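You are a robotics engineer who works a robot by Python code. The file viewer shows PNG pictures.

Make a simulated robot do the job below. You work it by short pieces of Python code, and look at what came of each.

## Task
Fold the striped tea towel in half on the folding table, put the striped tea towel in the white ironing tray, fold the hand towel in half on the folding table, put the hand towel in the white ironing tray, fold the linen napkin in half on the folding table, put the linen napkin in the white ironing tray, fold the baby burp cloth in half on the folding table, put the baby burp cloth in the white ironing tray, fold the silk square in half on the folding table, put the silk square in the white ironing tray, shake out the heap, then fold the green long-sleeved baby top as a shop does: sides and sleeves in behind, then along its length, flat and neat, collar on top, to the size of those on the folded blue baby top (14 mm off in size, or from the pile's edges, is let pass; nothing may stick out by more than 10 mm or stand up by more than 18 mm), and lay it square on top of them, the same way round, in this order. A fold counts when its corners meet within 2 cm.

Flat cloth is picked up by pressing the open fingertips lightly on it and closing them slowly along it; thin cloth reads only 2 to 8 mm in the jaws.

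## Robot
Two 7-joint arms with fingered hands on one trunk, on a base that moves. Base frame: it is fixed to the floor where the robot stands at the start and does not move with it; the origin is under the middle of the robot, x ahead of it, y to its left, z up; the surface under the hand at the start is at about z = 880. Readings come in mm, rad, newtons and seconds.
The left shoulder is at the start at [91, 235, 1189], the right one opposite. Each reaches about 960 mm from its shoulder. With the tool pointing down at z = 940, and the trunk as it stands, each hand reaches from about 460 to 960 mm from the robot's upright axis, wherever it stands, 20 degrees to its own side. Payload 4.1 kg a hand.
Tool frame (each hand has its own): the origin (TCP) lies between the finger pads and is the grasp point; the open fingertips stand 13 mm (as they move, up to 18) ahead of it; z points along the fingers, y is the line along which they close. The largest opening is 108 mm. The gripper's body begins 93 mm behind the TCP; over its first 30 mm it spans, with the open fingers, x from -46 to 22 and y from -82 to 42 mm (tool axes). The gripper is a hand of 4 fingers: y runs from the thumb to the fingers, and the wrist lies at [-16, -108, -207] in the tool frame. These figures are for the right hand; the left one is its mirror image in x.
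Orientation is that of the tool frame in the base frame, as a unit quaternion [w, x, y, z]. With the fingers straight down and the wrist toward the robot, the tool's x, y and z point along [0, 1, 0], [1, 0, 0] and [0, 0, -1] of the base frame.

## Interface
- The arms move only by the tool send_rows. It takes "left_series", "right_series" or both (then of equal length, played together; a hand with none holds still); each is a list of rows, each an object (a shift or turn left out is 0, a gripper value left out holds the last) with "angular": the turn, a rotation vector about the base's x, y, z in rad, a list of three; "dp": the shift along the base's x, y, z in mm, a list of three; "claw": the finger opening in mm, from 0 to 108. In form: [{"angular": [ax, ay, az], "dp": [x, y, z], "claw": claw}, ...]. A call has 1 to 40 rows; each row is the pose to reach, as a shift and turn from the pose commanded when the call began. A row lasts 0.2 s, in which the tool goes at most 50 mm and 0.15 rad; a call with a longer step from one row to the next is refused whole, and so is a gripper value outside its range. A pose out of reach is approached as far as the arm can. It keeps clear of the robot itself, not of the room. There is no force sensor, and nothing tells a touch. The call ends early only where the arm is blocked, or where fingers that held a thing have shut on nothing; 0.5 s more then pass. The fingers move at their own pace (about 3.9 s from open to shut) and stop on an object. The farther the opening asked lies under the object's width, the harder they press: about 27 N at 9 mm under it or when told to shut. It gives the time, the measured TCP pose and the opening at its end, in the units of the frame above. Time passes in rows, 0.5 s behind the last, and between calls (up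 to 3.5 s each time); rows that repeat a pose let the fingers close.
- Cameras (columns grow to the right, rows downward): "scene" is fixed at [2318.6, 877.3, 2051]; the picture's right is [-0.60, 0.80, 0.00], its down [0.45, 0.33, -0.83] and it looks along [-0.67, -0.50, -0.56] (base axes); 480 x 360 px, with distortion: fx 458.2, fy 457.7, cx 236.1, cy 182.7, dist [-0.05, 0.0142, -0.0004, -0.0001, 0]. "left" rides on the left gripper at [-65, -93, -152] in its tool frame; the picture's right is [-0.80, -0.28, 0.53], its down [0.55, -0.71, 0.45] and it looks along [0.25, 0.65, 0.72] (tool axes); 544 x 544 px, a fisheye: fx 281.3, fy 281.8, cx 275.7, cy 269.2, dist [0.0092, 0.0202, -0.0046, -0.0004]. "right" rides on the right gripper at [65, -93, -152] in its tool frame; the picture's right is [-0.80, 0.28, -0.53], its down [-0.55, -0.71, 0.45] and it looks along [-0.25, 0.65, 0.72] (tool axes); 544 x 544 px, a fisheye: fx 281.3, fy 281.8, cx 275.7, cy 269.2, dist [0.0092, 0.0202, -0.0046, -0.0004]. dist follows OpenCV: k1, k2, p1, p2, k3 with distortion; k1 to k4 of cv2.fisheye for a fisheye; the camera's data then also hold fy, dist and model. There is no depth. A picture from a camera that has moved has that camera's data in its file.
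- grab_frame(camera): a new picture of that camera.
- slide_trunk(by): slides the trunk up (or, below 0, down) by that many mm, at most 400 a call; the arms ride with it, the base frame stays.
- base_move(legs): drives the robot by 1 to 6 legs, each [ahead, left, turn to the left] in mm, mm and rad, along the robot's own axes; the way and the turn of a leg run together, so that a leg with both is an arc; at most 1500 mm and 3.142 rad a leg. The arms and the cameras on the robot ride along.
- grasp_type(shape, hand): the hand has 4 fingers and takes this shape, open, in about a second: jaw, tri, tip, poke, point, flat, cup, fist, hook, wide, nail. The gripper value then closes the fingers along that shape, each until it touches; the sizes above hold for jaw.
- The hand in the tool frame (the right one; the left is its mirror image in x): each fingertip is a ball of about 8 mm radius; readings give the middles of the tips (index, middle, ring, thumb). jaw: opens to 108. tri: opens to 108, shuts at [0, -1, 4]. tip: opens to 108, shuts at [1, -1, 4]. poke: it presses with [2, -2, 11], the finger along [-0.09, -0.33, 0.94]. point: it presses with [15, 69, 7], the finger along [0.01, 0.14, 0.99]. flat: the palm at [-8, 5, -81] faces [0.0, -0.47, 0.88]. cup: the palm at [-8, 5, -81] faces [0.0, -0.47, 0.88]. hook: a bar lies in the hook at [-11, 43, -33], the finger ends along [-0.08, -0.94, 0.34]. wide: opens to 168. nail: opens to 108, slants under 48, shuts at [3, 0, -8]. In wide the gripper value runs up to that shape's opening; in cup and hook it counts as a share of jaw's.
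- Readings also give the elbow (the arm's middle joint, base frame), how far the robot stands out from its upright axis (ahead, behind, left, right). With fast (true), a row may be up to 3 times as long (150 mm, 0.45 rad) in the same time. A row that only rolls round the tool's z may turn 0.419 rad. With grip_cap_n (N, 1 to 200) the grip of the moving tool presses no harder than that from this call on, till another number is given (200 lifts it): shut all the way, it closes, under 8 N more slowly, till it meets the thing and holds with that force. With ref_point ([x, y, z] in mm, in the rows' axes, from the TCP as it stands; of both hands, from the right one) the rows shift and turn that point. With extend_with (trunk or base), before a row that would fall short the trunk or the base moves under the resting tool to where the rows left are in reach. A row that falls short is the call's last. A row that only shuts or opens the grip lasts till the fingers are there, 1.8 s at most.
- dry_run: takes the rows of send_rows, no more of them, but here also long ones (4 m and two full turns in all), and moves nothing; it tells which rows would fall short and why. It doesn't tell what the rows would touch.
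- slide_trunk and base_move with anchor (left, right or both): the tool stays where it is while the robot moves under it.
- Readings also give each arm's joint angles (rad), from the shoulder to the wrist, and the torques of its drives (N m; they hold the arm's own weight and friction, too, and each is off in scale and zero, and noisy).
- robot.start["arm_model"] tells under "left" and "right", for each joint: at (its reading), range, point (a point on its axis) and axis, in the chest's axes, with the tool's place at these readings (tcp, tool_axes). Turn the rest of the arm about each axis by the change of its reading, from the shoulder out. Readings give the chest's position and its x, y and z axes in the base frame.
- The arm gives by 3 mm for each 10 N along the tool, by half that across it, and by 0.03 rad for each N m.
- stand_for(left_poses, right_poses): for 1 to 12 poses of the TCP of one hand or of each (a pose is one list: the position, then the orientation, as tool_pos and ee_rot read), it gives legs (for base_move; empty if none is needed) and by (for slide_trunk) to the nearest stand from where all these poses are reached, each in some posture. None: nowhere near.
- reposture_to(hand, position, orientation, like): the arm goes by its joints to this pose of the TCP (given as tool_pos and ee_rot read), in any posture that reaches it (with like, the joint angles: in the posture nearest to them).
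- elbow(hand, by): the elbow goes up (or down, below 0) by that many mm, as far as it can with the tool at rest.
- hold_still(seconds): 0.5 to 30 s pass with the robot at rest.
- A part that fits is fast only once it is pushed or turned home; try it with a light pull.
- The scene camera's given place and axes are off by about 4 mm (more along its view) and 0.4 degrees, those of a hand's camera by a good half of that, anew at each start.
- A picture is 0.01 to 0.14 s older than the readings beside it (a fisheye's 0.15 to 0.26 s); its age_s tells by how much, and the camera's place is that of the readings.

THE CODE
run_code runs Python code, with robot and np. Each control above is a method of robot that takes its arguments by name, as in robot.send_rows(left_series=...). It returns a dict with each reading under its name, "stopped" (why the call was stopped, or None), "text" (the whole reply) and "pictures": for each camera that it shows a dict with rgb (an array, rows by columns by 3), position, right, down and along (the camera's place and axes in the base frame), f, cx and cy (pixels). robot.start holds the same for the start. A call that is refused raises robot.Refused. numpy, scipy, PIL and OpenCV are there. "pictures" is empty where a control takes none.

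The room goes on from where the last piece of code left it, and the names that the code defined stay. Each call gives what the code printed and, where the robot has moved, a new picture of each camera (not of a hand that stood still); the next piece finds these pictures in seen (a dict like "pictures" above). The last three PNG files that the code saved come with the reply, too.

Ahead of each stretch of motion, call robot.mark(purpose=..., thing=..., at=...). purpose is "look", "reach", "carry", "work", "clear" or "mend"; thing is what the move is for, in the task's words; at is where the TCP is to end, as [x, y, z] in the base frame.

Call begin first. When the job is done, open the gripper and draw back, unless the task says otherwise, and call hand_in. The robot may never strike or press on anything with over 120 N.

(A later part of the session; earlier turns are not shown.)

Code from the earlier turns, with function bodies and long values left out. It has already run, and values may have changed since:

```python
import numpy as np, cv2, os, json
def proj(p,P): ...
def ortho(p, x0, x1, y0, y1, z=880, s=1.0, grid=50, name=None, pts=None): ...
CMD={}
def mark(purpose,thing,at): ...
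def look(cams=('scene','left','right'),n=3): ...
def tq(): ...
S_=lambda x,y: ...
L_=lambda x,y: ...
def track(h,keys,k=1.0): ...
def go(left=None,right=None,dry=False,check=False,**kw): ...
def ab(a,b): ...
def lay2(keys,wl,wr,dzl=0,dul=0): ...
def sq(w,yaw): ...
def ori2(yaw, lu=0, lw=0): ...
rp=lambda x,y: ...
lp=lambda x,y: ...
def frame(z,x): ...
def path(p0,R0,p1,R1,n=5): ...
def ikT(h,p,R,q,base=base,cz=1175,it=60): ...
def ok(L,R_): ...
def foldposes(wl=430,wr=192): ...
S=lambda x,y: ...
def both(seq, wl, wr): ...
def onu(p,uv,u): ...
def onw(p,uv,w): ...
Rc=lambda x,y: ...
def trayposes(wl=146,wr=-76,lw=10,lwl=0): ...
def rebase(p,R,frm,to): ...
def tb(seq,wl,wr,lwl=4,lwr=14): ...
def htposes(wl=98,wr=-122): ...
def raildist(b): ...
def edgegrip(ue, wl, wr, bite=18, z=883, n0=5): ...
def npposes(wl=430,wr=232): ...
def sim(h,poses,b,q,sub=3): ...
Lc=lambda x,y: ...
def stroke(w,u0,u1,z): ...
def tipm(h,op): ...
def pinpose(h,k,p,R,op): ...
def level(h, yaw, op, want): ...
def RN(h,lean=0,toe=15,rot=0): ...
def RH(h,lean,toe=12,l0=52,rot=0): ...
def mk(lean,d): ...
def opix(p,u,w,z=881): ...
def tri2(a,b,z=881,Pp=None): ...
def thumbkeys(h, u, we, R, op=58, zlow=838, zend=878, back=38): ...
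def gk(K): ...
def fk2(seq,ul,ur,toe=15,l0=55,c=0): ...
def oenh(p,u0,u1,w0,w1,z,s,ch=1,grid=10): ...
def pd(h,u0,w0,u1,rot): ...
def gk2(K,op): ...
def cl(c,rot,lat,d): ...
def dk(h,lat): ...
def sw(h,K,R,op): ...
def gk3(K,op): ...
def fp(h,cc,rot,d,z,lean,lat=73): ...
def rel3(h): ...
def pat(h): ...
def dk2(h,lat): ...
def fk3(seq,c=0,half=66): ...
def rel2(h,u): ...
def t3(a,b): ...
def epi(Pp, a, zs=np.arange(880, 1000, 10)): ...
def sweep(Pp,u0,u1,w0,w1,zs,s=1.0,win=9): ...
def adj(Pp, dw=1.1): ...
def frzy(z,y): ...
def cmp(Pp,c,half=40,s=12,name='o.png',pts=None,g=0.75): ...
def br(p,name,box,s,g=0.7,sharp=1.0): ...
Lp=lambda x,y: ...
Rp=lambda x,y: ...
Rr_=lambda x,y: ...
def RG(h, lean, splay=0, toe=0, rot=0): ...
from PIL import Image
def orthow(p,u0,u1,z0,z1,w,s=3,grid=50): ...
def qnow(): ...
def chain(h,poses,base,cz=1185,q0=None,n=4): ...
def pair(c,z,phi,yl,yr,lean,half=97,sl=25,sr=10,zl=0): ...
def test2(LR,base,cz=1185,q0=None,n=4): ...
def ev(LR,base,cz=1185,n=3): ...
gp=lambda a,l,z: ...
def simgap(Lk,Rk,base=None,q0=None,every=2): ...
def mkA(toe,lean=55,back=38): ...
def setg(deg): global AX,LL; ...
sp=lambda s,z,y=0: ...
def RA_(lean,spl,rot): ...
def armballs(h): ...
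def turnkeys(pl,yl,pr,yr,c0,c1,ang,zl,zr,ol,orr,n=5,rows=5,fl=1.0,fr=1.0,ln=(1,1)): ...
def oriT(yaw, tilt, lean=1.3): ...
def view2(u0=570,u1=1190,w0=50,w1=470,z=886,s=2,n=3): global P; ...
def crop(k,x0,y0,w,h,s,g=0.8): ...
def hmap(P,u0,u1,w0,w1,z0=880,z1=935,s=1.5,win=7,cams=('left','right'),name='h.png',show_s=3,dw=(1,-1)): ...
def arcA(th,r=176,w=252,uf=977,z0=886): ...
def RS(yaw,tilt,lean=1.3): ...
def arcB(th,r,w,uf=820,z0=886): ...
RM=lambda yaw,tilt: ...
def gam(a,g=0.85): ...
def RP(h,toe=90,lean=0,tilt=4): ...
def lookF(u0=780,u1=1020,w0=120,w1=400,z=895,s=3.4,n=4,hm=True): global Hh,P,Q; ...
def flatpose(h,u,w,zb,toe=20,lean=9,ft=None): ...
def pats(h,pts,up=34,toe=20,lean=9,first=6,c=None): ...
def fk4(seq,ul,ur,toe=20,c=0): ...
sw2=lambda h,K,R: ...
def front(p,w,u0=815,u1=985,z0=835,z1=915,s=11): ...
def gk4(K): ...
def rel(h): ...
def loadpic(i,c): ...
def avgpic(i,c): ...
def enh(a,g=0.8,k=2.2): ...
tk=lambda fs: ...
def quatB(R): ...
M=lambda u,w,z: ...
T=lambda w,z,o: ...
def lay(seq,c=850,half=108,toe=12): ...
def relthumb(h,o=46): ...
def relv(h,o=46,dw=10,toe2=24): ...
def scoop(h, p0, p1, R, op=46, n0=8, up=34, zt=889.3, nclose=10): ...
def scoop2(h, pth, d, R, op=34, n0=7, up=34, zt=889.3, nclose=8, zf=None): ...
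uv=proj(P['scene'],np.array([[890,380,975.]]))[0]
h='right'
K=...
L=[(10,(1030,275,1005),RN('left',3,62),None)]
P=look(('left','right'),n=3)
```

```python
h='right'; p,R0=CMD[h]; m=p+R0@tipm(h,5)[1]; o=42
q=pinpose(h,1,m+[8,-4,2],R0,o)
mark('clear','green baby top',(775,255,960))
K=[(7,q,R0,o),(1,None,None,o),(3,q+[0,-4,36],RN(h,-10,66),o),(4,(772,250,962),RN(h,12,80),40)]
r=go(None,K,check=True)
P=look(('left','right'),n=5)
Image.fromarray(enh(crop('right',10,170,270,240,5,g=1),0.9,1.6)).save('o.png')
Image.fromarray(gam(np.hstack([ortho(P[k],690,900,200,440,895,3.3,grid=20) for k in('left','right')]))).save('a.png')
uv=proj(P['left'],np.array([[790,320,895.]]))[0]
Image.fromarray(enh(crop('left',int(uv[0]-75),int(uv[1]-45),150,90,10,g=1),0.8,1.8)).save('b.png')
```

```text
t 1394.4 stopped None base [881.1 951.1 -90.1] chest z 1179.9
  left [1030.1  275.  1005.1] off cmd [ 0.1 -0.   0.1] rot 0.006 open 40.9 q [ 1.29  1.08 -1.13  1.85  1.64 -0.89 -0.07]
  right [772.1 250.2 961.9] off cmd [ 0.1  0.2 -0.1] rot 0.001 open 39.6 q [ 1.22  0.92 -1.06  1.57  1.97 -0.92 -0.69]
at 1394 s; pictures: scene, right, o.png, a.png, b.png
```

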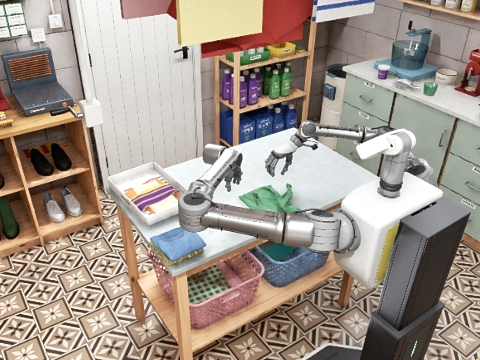

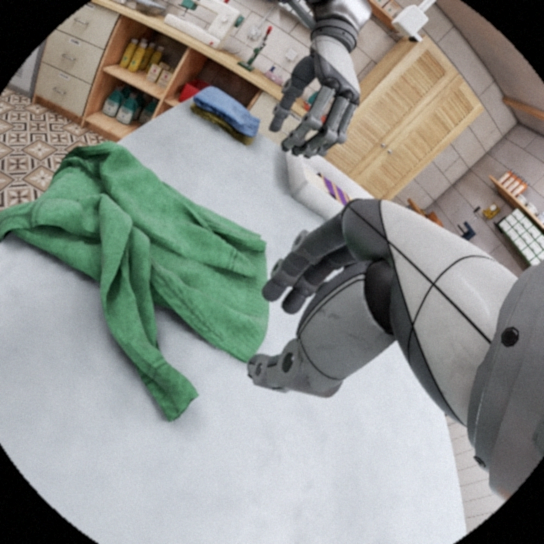

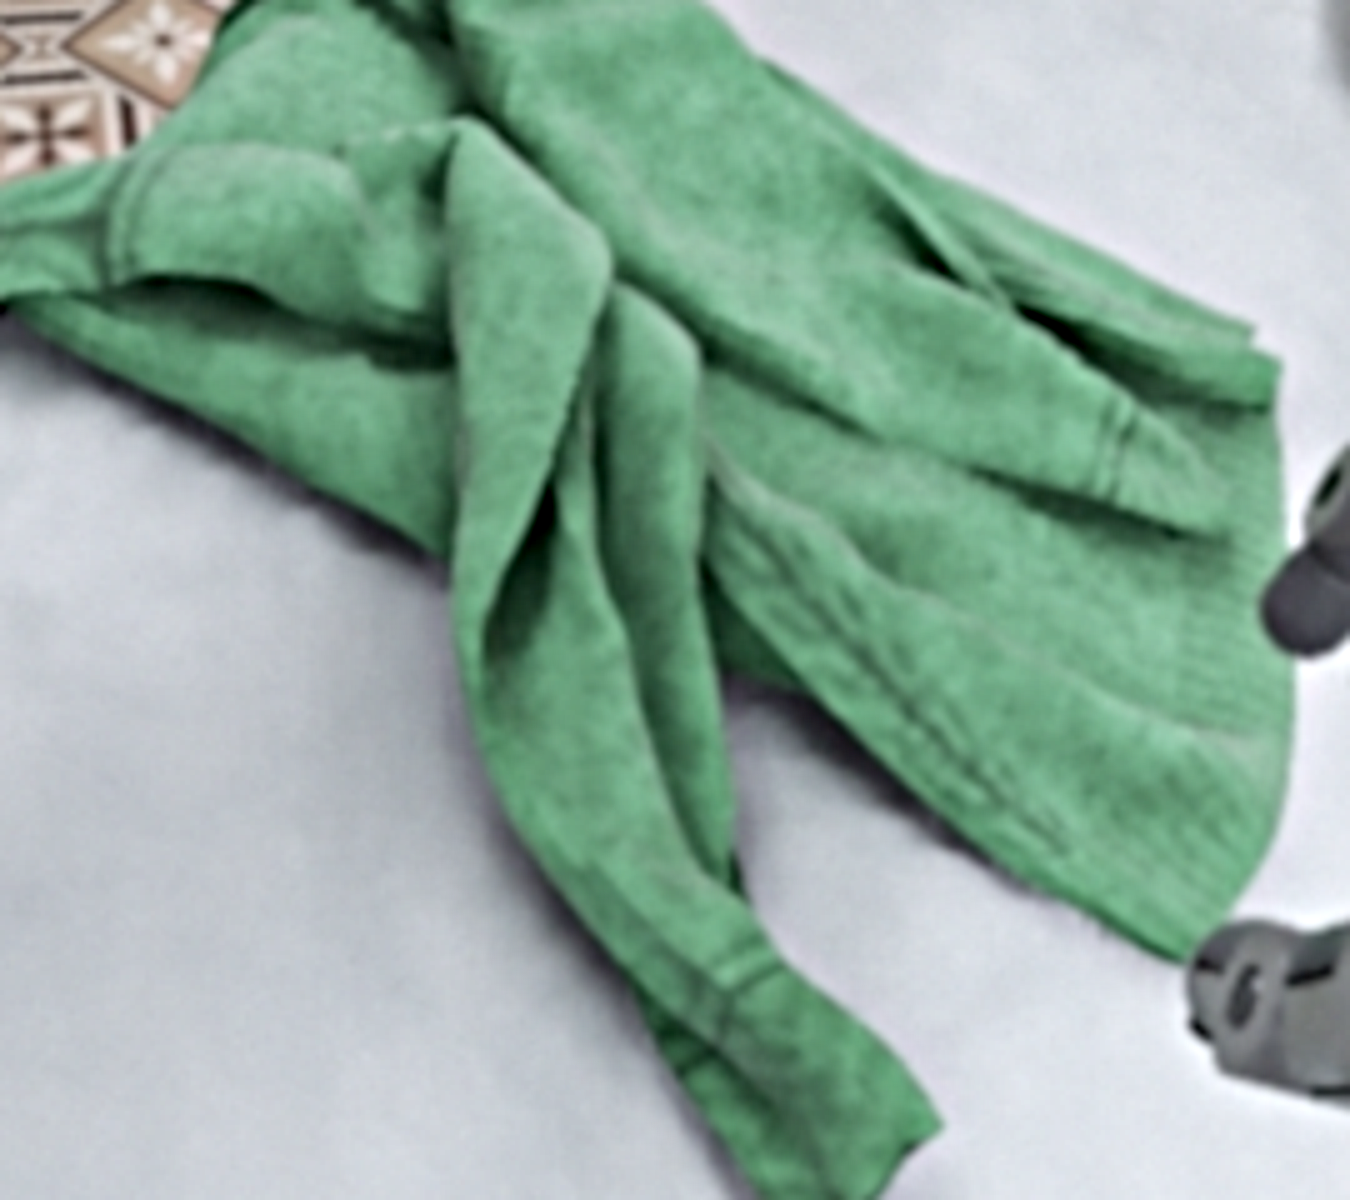

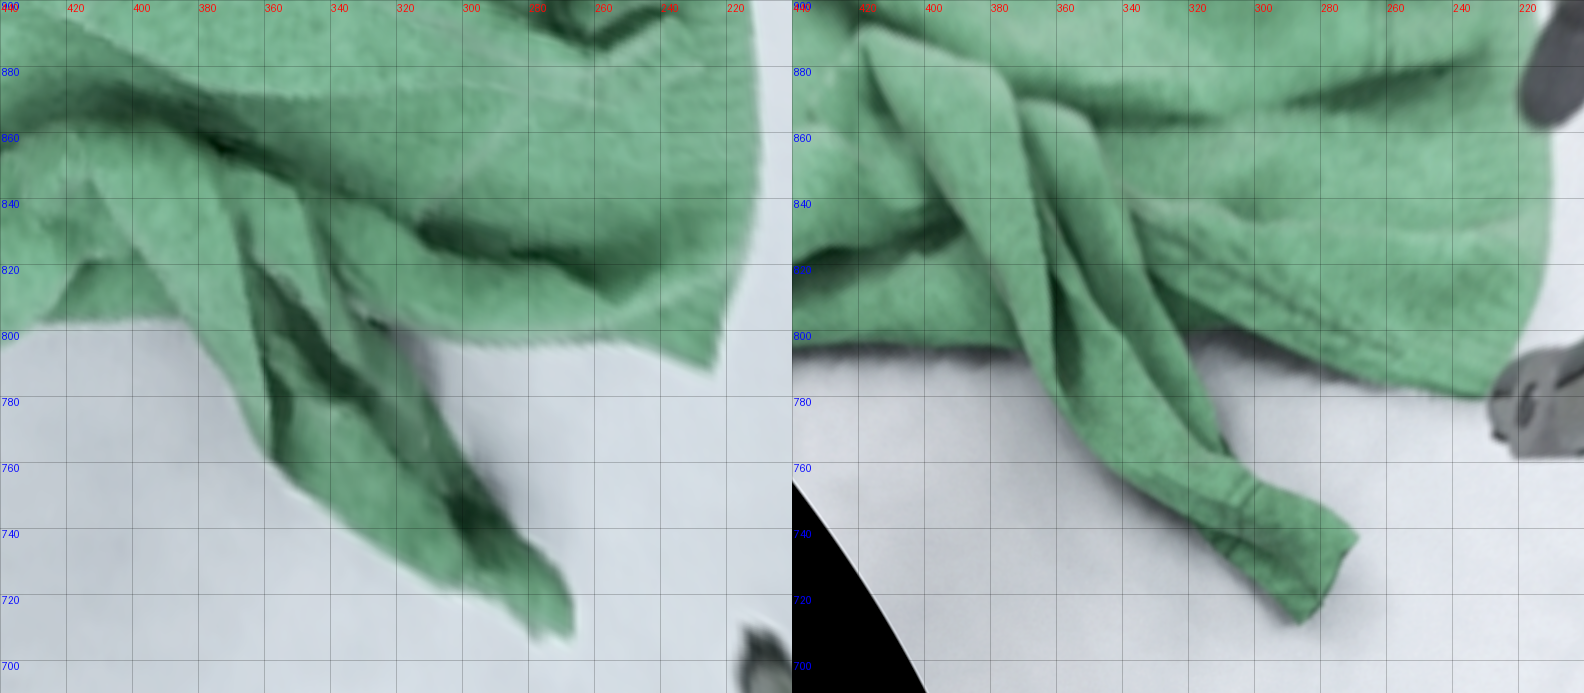

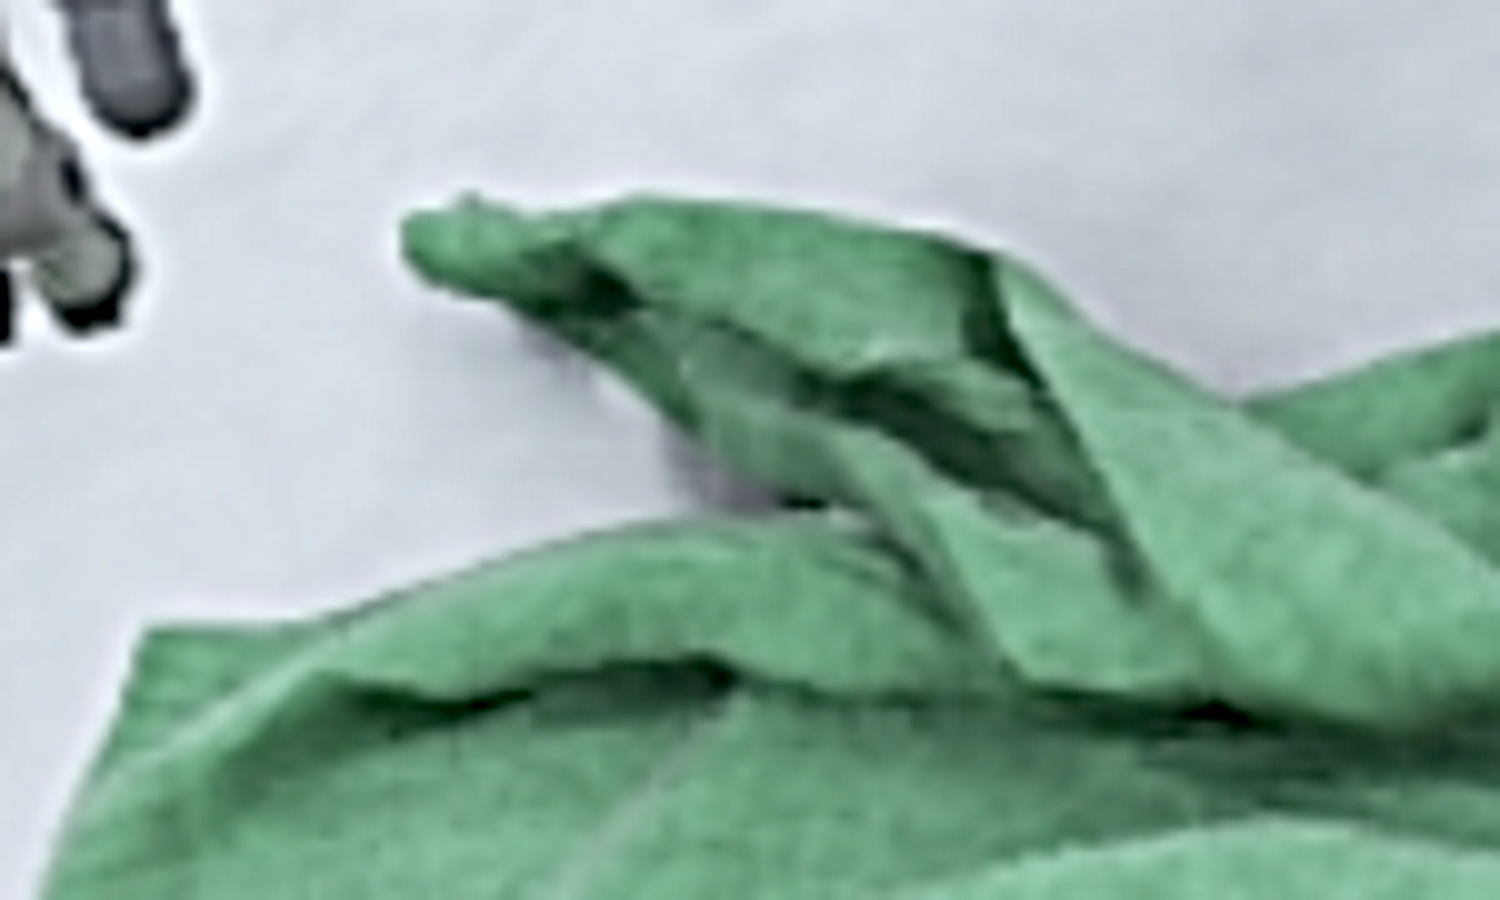

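```python
h='right'; R=RN(h,27,85); o=40
T=lambda u,w,z,o_: pinpose(h,3,(u,w,z),R,o_)
K=[(3,T(768,278,918,o),R,o),(3,T(773,282,889.2,o),None,o),(3,T(798,280,889.2,o),None,o),(3,T(798,256,890,o-6),None,o-6),(8,T(798,253,892,0),None,0),(3,None,None,0)]
mark('reach','green baby top, hem corner',K[4][1])
r=go(None,K,check=True,grip_cap_n=10)
P=look(('left','right'),n=2); cmp(P,(805,255,897),half=55,s=7.5,name='o.png')
```

```text
t 1399.6 stopped None base [881.1 951.1 -90.1] chest z 1179.0
  left [1030.5  275.  1005.1] off cmd [ 0.5 -0.   0.1] rot 0.006 open 40.9 q [ 1.29  1.08 -1.13  1.85  1.64 -0.89 -0.07]
  right [805.3 251.4 898.9] off cmd [0.8 0.  0.1] rot 0.003 open 4.8 q [ 1.01  0.78 -0.88  1.41  2.14 -0.91 -1.07]
at 1400 s; pictures: scene, right, o.png
```

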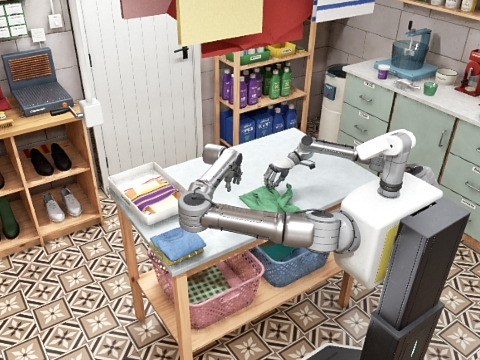

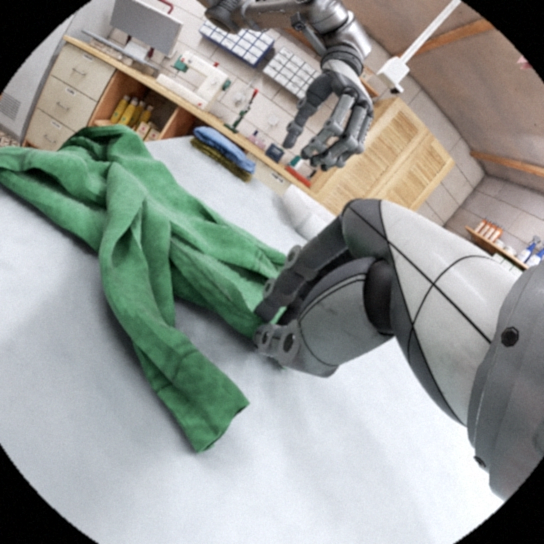

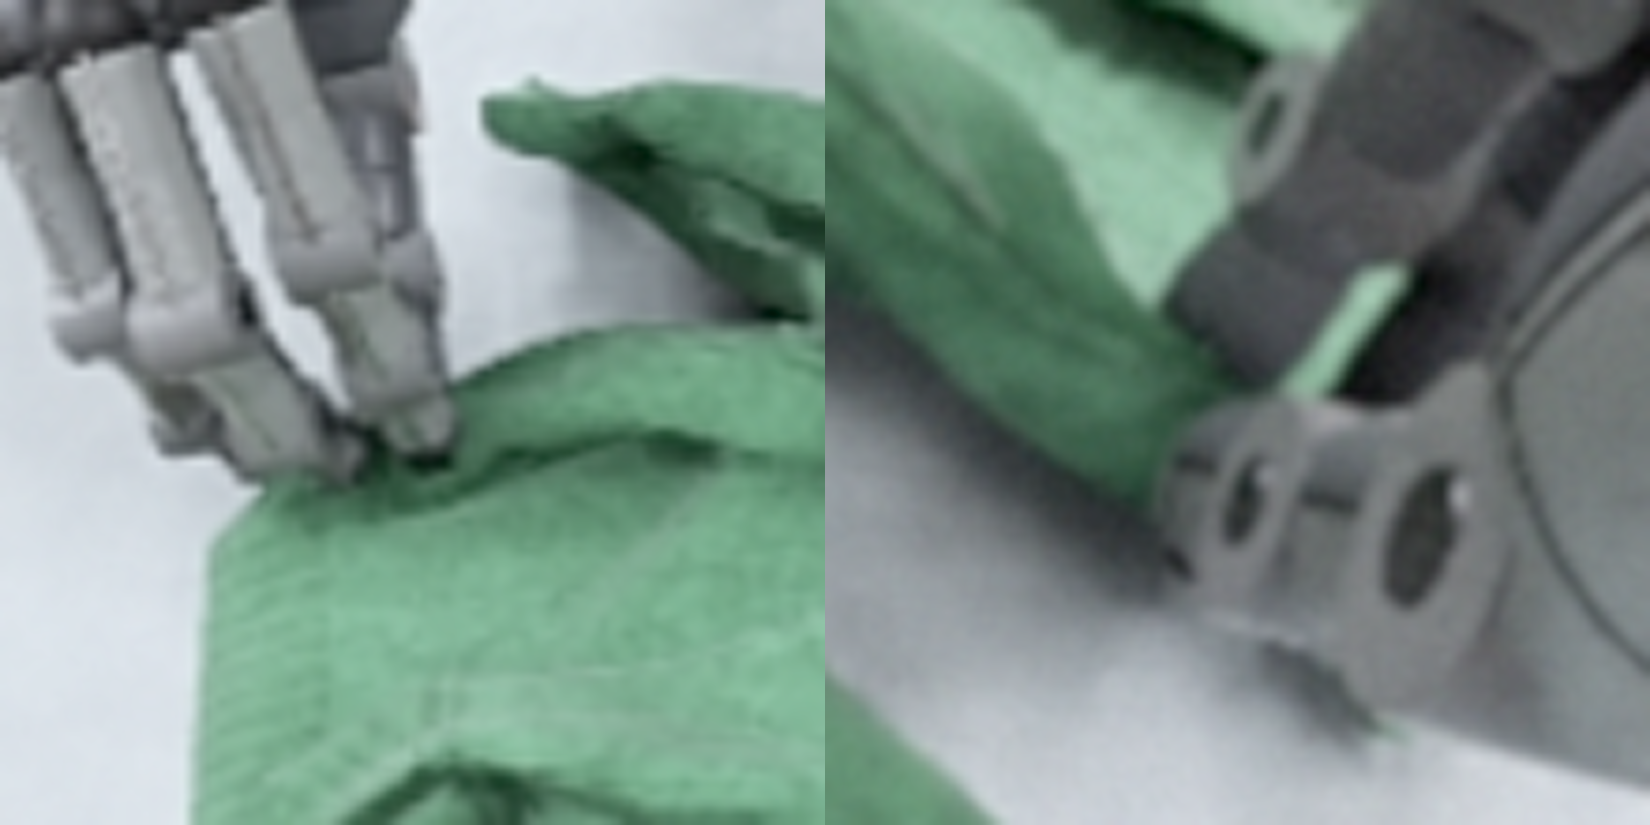

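```python
mark('work','green baby top, side fold at the hem',(812,246,928))
r=go(None,[(3,(800,249,915),RN(h,22,85),0),(3,(812,246,928),RN(h,10,85),0)],check=True)
P=look(('left','right'),n=2); cmp(P,(812,265,905),half=75,s=5.5,name='o.png')
```

```text
t 1401.3 stopped None base [881.1 951.1 -90.1] chest z 1179.5
  left [1030.7  275.  1005. ] off cmd [ 0.7 -0.  -0. ] rot 0.006 open 40.9 q [ 1.29  1.08 -1.13  1.85  1.64 -0.89 -0.07]
  right [812.1 245.7 928.1] off cmd [ 0.1 -0.3  0.1] rot 0.004 open 2.6 q [ 1.24  0.79 -1.09  1.46  1.95 -0.95 -0.77]
at 1402 s; pictures: scene, right, o.png
```

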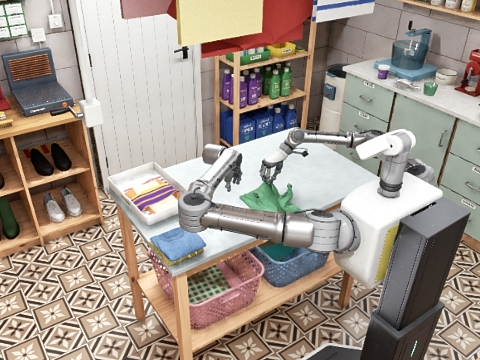

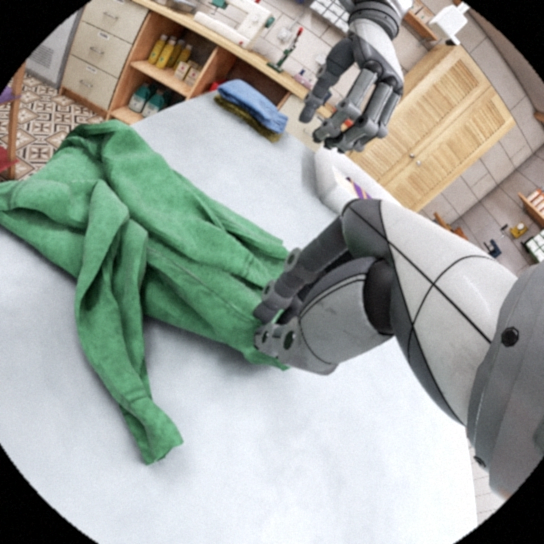

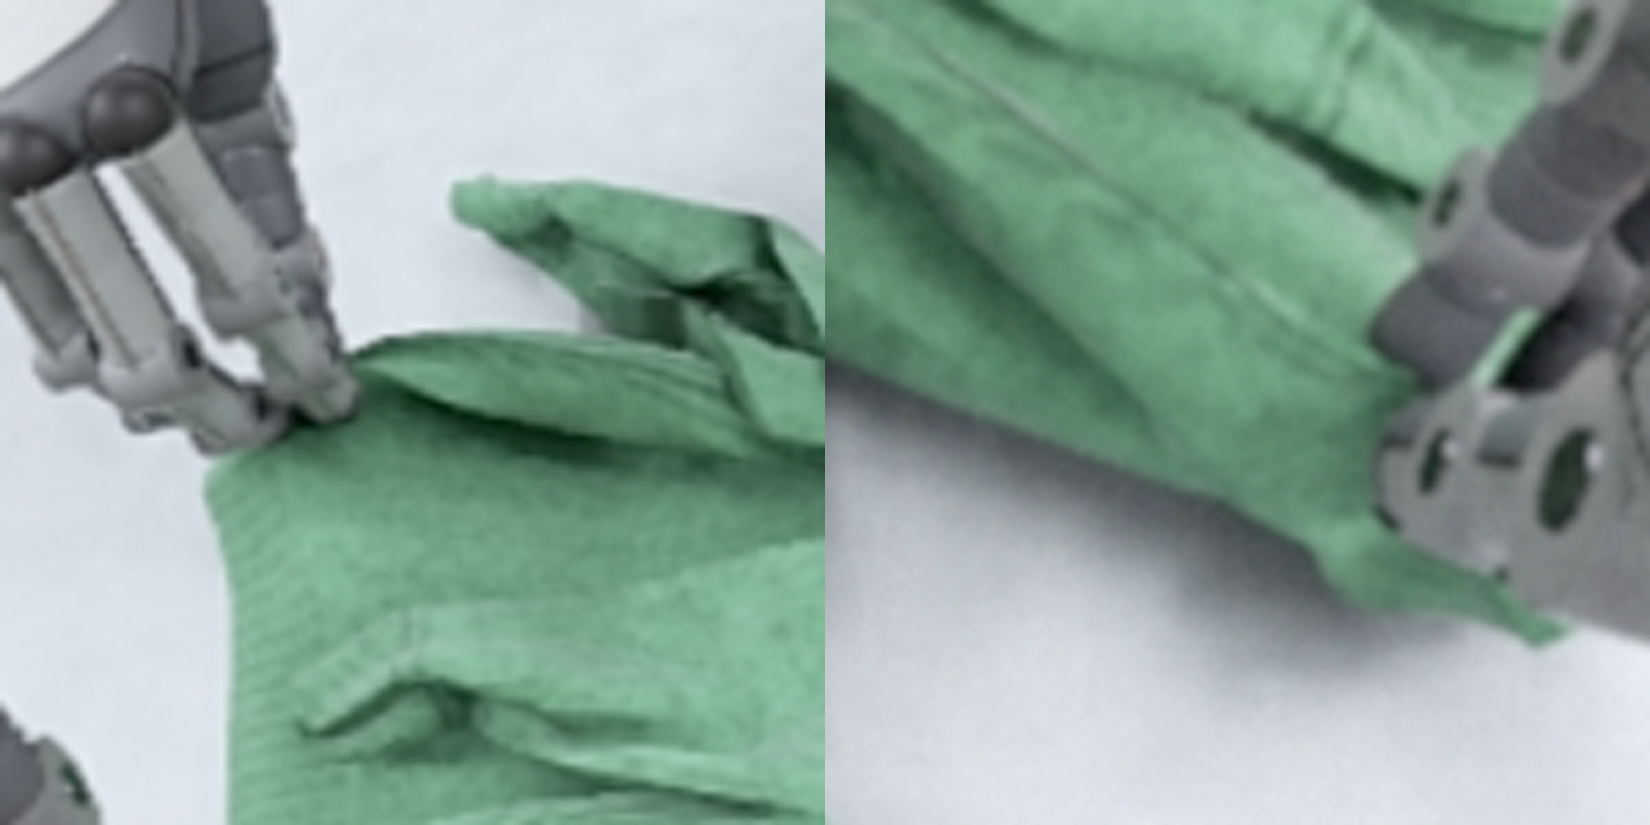

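```python
mark('work','green baby top, side fold at the hem',(848,244,905))
r=go(None,[(3,(834,245,922),RN(h,-8,85),0),(3,(848,244,904),RN(h,-26,85),0)],check=True)
P=look(('left','right'),n=3); cmp(P,(825,270,897),half=85,s=4.8,name='o.png')
Image.fromarray(gam(np.hstack([ortho(P[k],700,1000,180,500,890,2.4,grid=20) for k in('left','right')]))).save('a.png')
```

```text
t 1404.2 stopped None base [881.1 951.1 -90.1] chest z 1176.8
  left [1031.3  275.  1004.9] off cmd [ 1.3 -0.  -0.1] rot 0.006 open 40.9 q [ 1.29  1.09 -1.13  1.85  1.64 -0.89 -0.07]
  right [850.2 243.9 903. ] off cmd [ 2.2 -0.1 -1. ] rot 0.003 open 1.8 q [ 1.52  0.48 -1.43  1.25  1.71 -1.24 -0.45]
at 1404 s; pictures: scene, right, o.png, a.png
```

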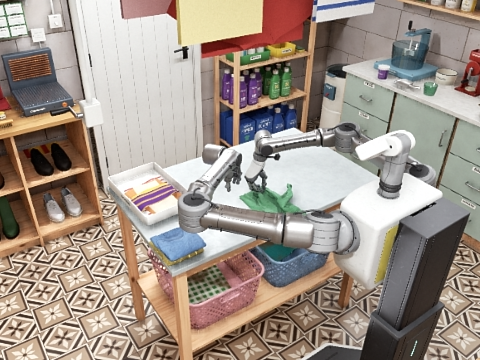

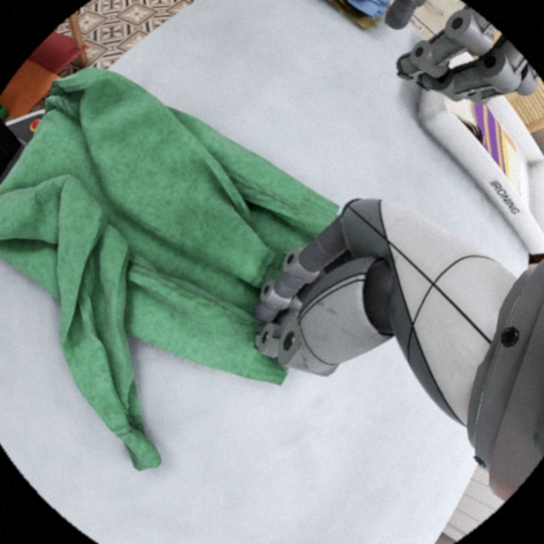

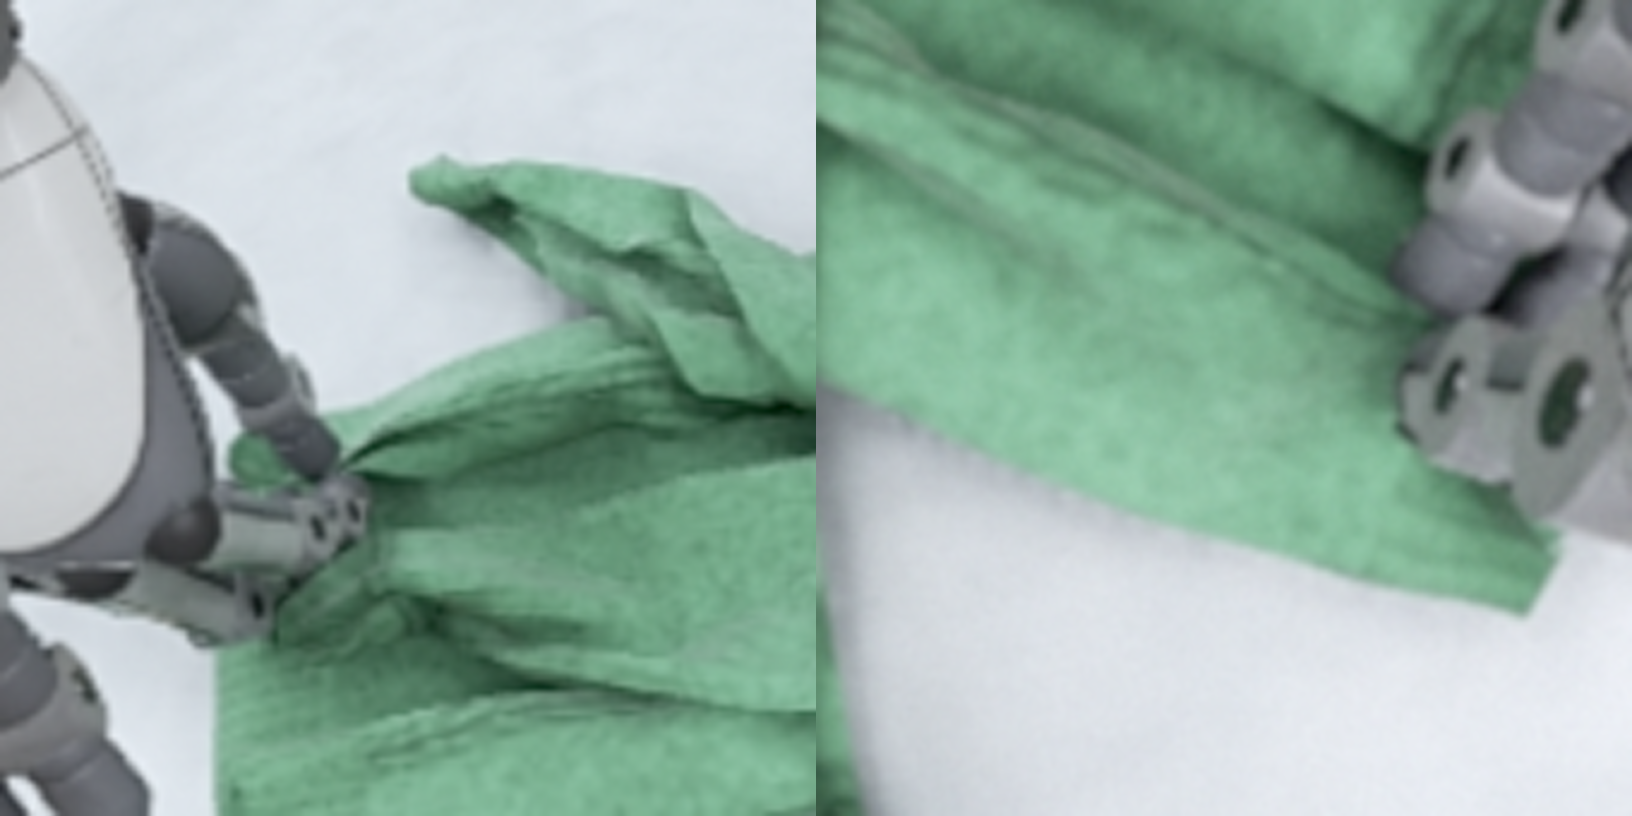

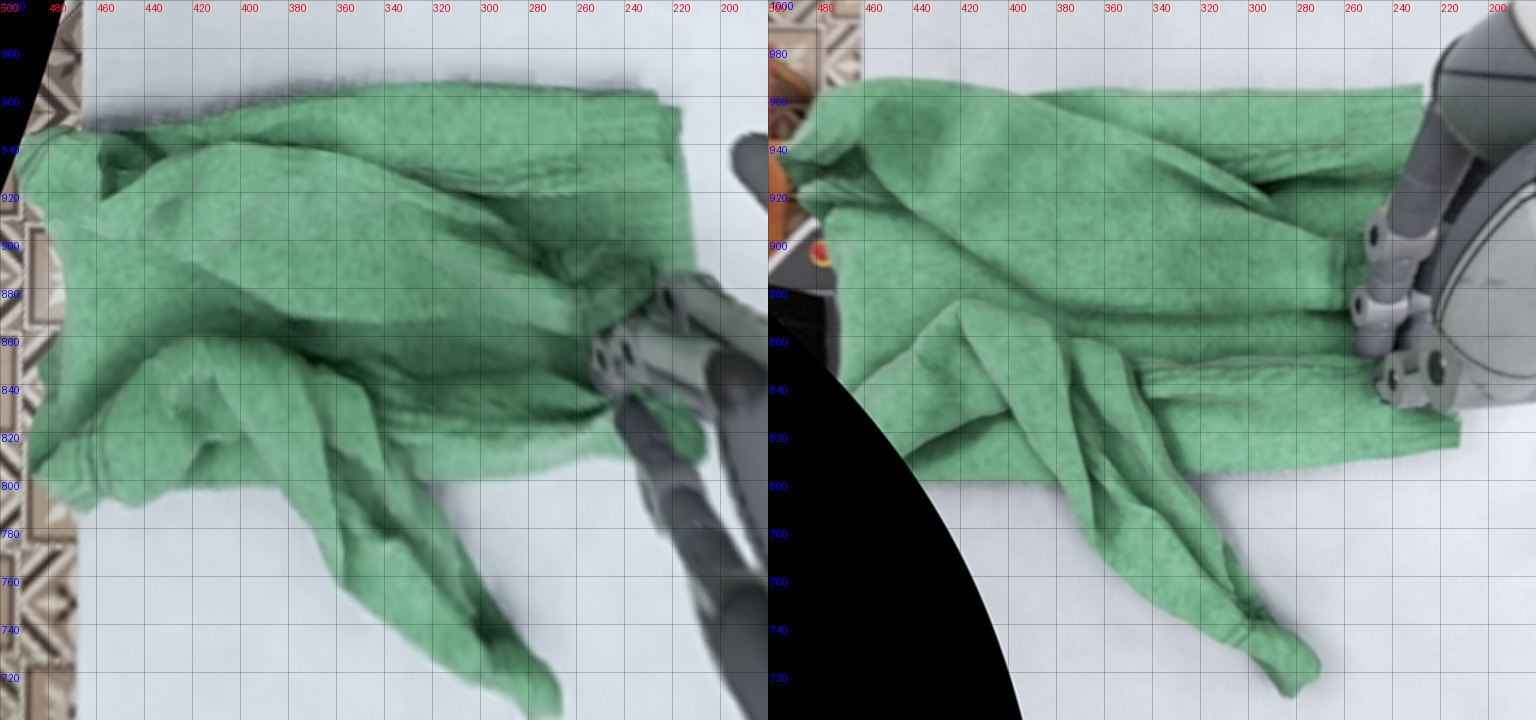

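```python
h='right'; p,R0=CMD[h]; m=p+R0@tipm(h,2)[1]; o=40
q=pinpose(h,1,m+[3,0,1],R0,o); R1=RN(h,-4,85); R2=RN(h,16,85)
T=lambda u,w,z,R: pinpose(h,3,(u,w,z),R,o)
K=[(7,q,R0,o),(1,None,None,o),(3,T(820,236,919,R1),R1,o),(3,T(826,230,899,R2),R2,o),(2,T(827,230,897,R2),R2,o),(2,T(826,231,930,R2),R2,o),(5,(745,270,975),RN(h,14,62),o)]
mark('clear','green baby top',(745,270,975))
r=go(None,K,check=True)
P=look(('left','right'),n=5)
Image.fromarray(gam(np.hstack([ortho(P[k],690,900,190,440,892,3.2,grid=20) for k in('left','right')]))).save('a.png')
cmp(P,(750,315,893),half=62,s=6.6,name='o.png')
```

```text
t 1409.7 stopped None base [881.1 951.1 -90.1] chest z 1178.0
  left [1030.3  275.  1005.3] off cmd [0.3 0.  0.3] rot 0.006 open 40.9 q [ 1.29  1.08 -1.13  1.84  1.64 -0.89 -0.08]
  right [745.9 270.6 974.9] off cmd [ 0.9  0.6 -0.1] rot 0.002 open 39.8 q [ 1.24  1.12 -1.23  1.88  1.65 -0.58 -0.13]
at 1410 s; pictures: scene, right, a.png, o.png
```

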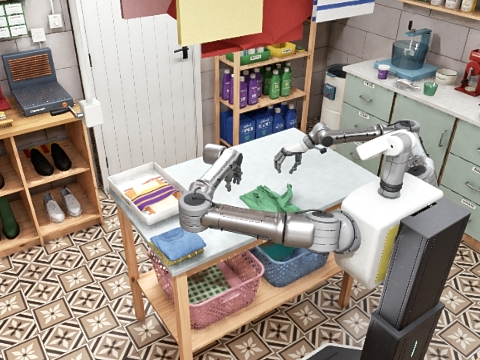

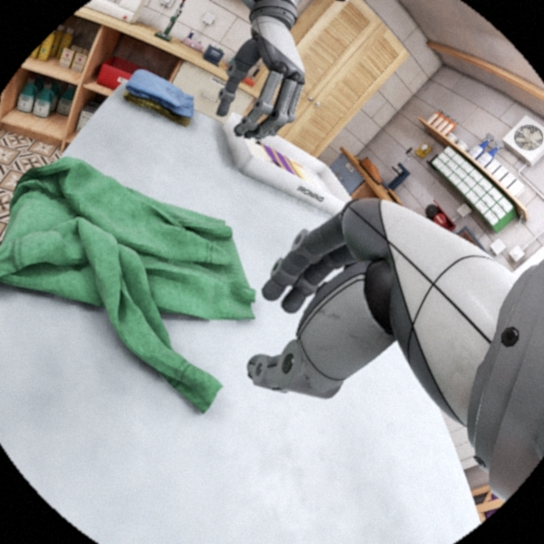

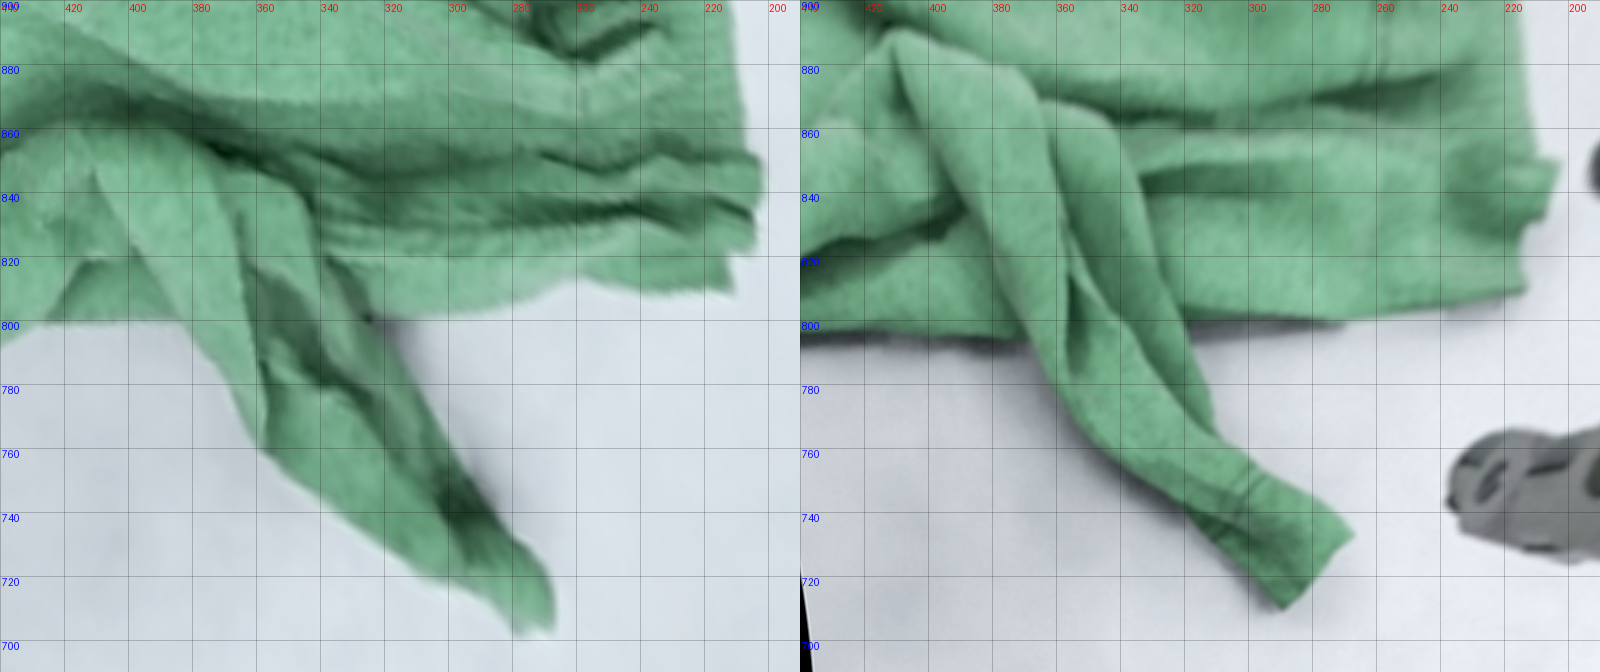

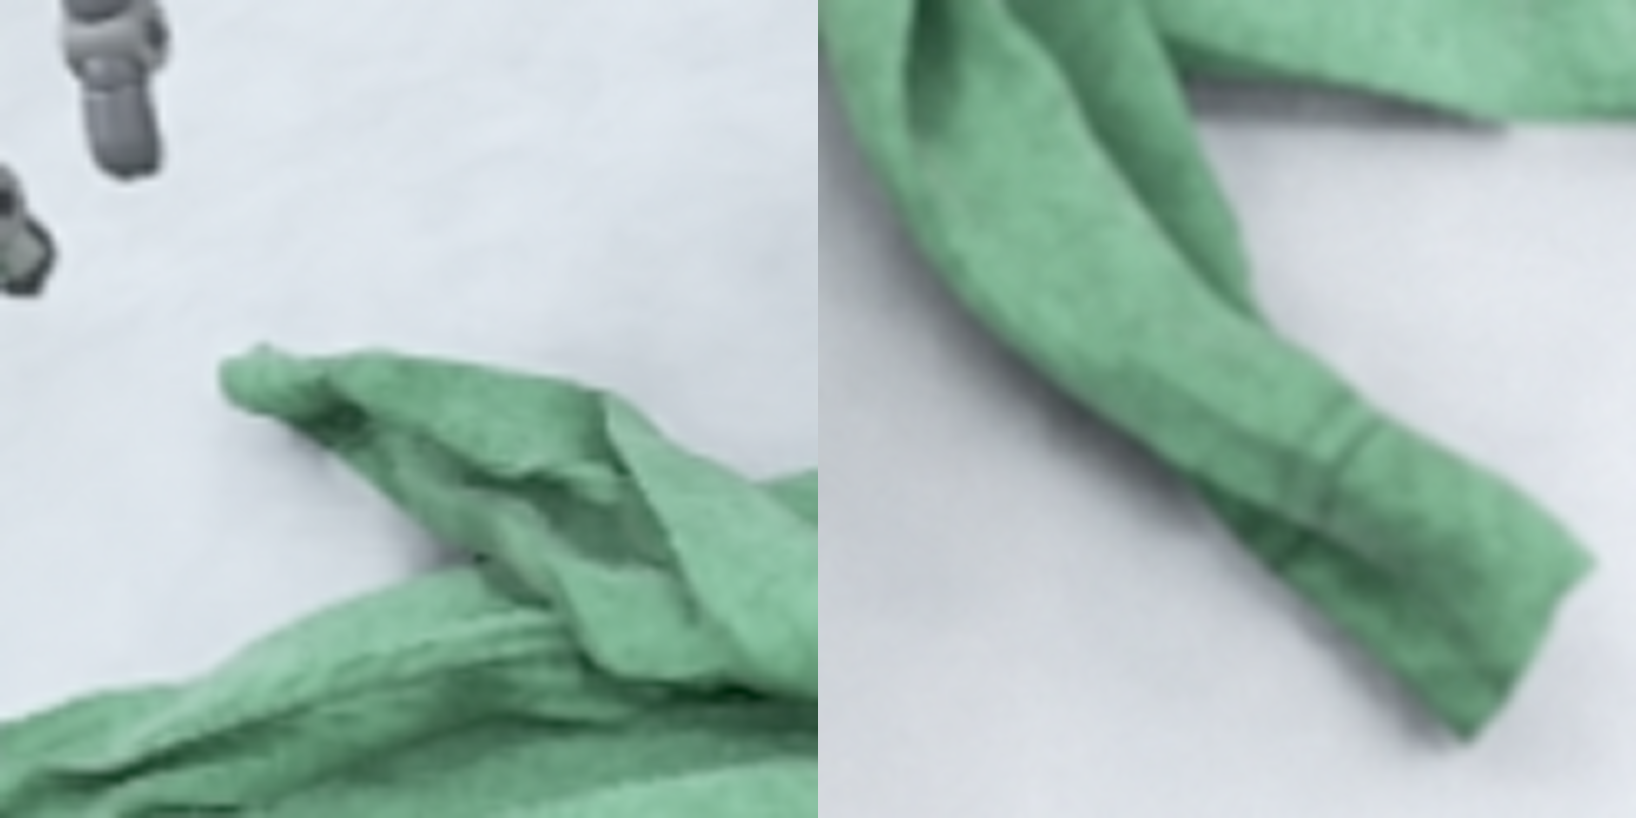

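```python
h='right'; R=RN(h,26,56); o=42
T=lambda u,w,z,o_: pinpose(h,3,(u,w,z),R,o_)
K=[(5,T(729,351,920,o),R,o),(3,T(733,348,889.2,o),None,o),(3,T(754,334,889.2,o-8),None,o-8),(8,T(757,332,892,0),None,0),(3,None,None,0)]
print((K[2][1]+tipm(h,34)@R.T).round(),(K[3][1]+tipm(h,4)@R.T).round())
mark('reach','green baby top, other sleeve',K[3][1])
r=go(None,K,check=True,grip_cap_n=12)
P=look(('left','right'),n=2); cmp(P,(765,330,897),half=60,s=6.8,name='o.png')
```

```text
[[798. 317. 910.]
 [787. 301. 910.]
 [776. 287. 914.]
 [754. 334. 889.]] [[776. 329. 899.]
 [765. 313. 899.]
 [754. 299. 903.]
 [755. 333. 891.]]
t 1414.9 stopped None base [881.1 951.1 -90.1] chest z 1178.0
  left [1030.1  275.  1005.1] off cmd [ 0.1 -0.   0.1] rot 0.006 open 40.9 q [ 1.29  1.08 -1.13  1.84  1.64 -0.89 -0.08]
  right [762.7 327.6 898.2] off cmd [ 0.6  0.2 -0.4] rot 0.003 open 7.6 q [ 0.79  1.09 -1.1   2.07  0.84 -0.35  0.39]
at 1415 s; pictures: scene, right, o.png
```

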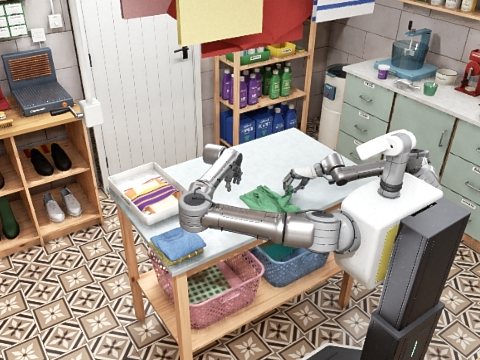

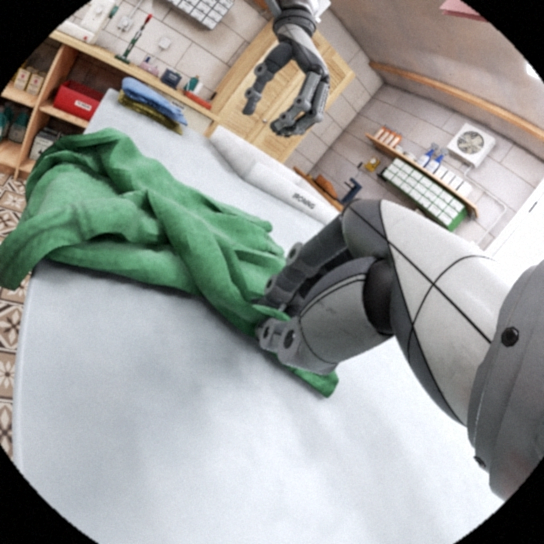

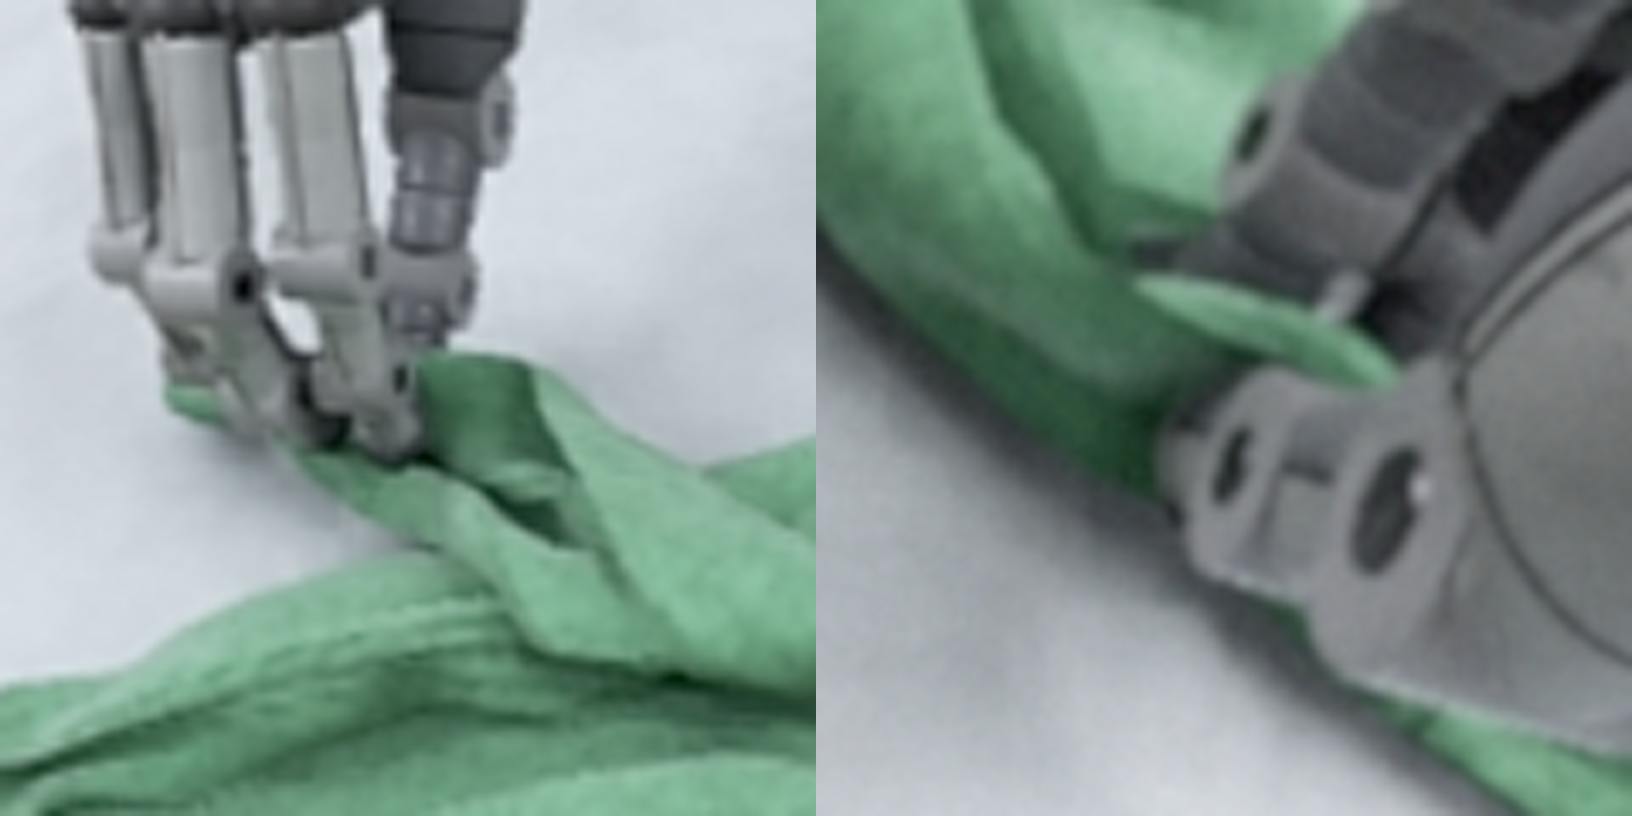

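```python
K=[(3,(778,324,942),RN(h,12,62),0),(3,(822,308,982),RN(h,2,74),0),(3,(876,298,976),RN(h,-12,82),0)]
L=[(9,(1065,265,1005),RN('left',6,62),None)]
print(simgap(L,K))
mark('work','green baby top, other sleeve laid down the back',K[-1][1])
r=go(L,K,check=True)
P=look(('left','right'),n=4)
cmp(P,(855,345,925),half=110,s=3.7,name='o.png')
Image.fromarray(gam(np.hstack([ortho(P[k],720,1000,180,540,900,2.2,grid=20) for k in('left','right')]))).save('a.png')
```

```text
('err', 0, 'mg', np.float64(0.45), 'min gap', 88, 'lowest elbow', 1114)
t 1417.4 stopped None base [881.1 951.1 -90.1] chest z 1178.1
  left [1065.1  265.1 1005.5] off cmd [0.1 0.1 0.5] rot 0.001 open 40.9 q [ 1.24  1.13 -1.08  1.8   1.73 -0.87 -0.21]
  right [876.8 298.  975.9] off cmd [ 0.8  0.  -0.1] rot 0.004 open 7.0 q [ 1.57  0.7  -1.39  1.63  1.77 -1.04 -0.23]
at 1420 s; pictures: scene, right, left, o.png, a.png
```

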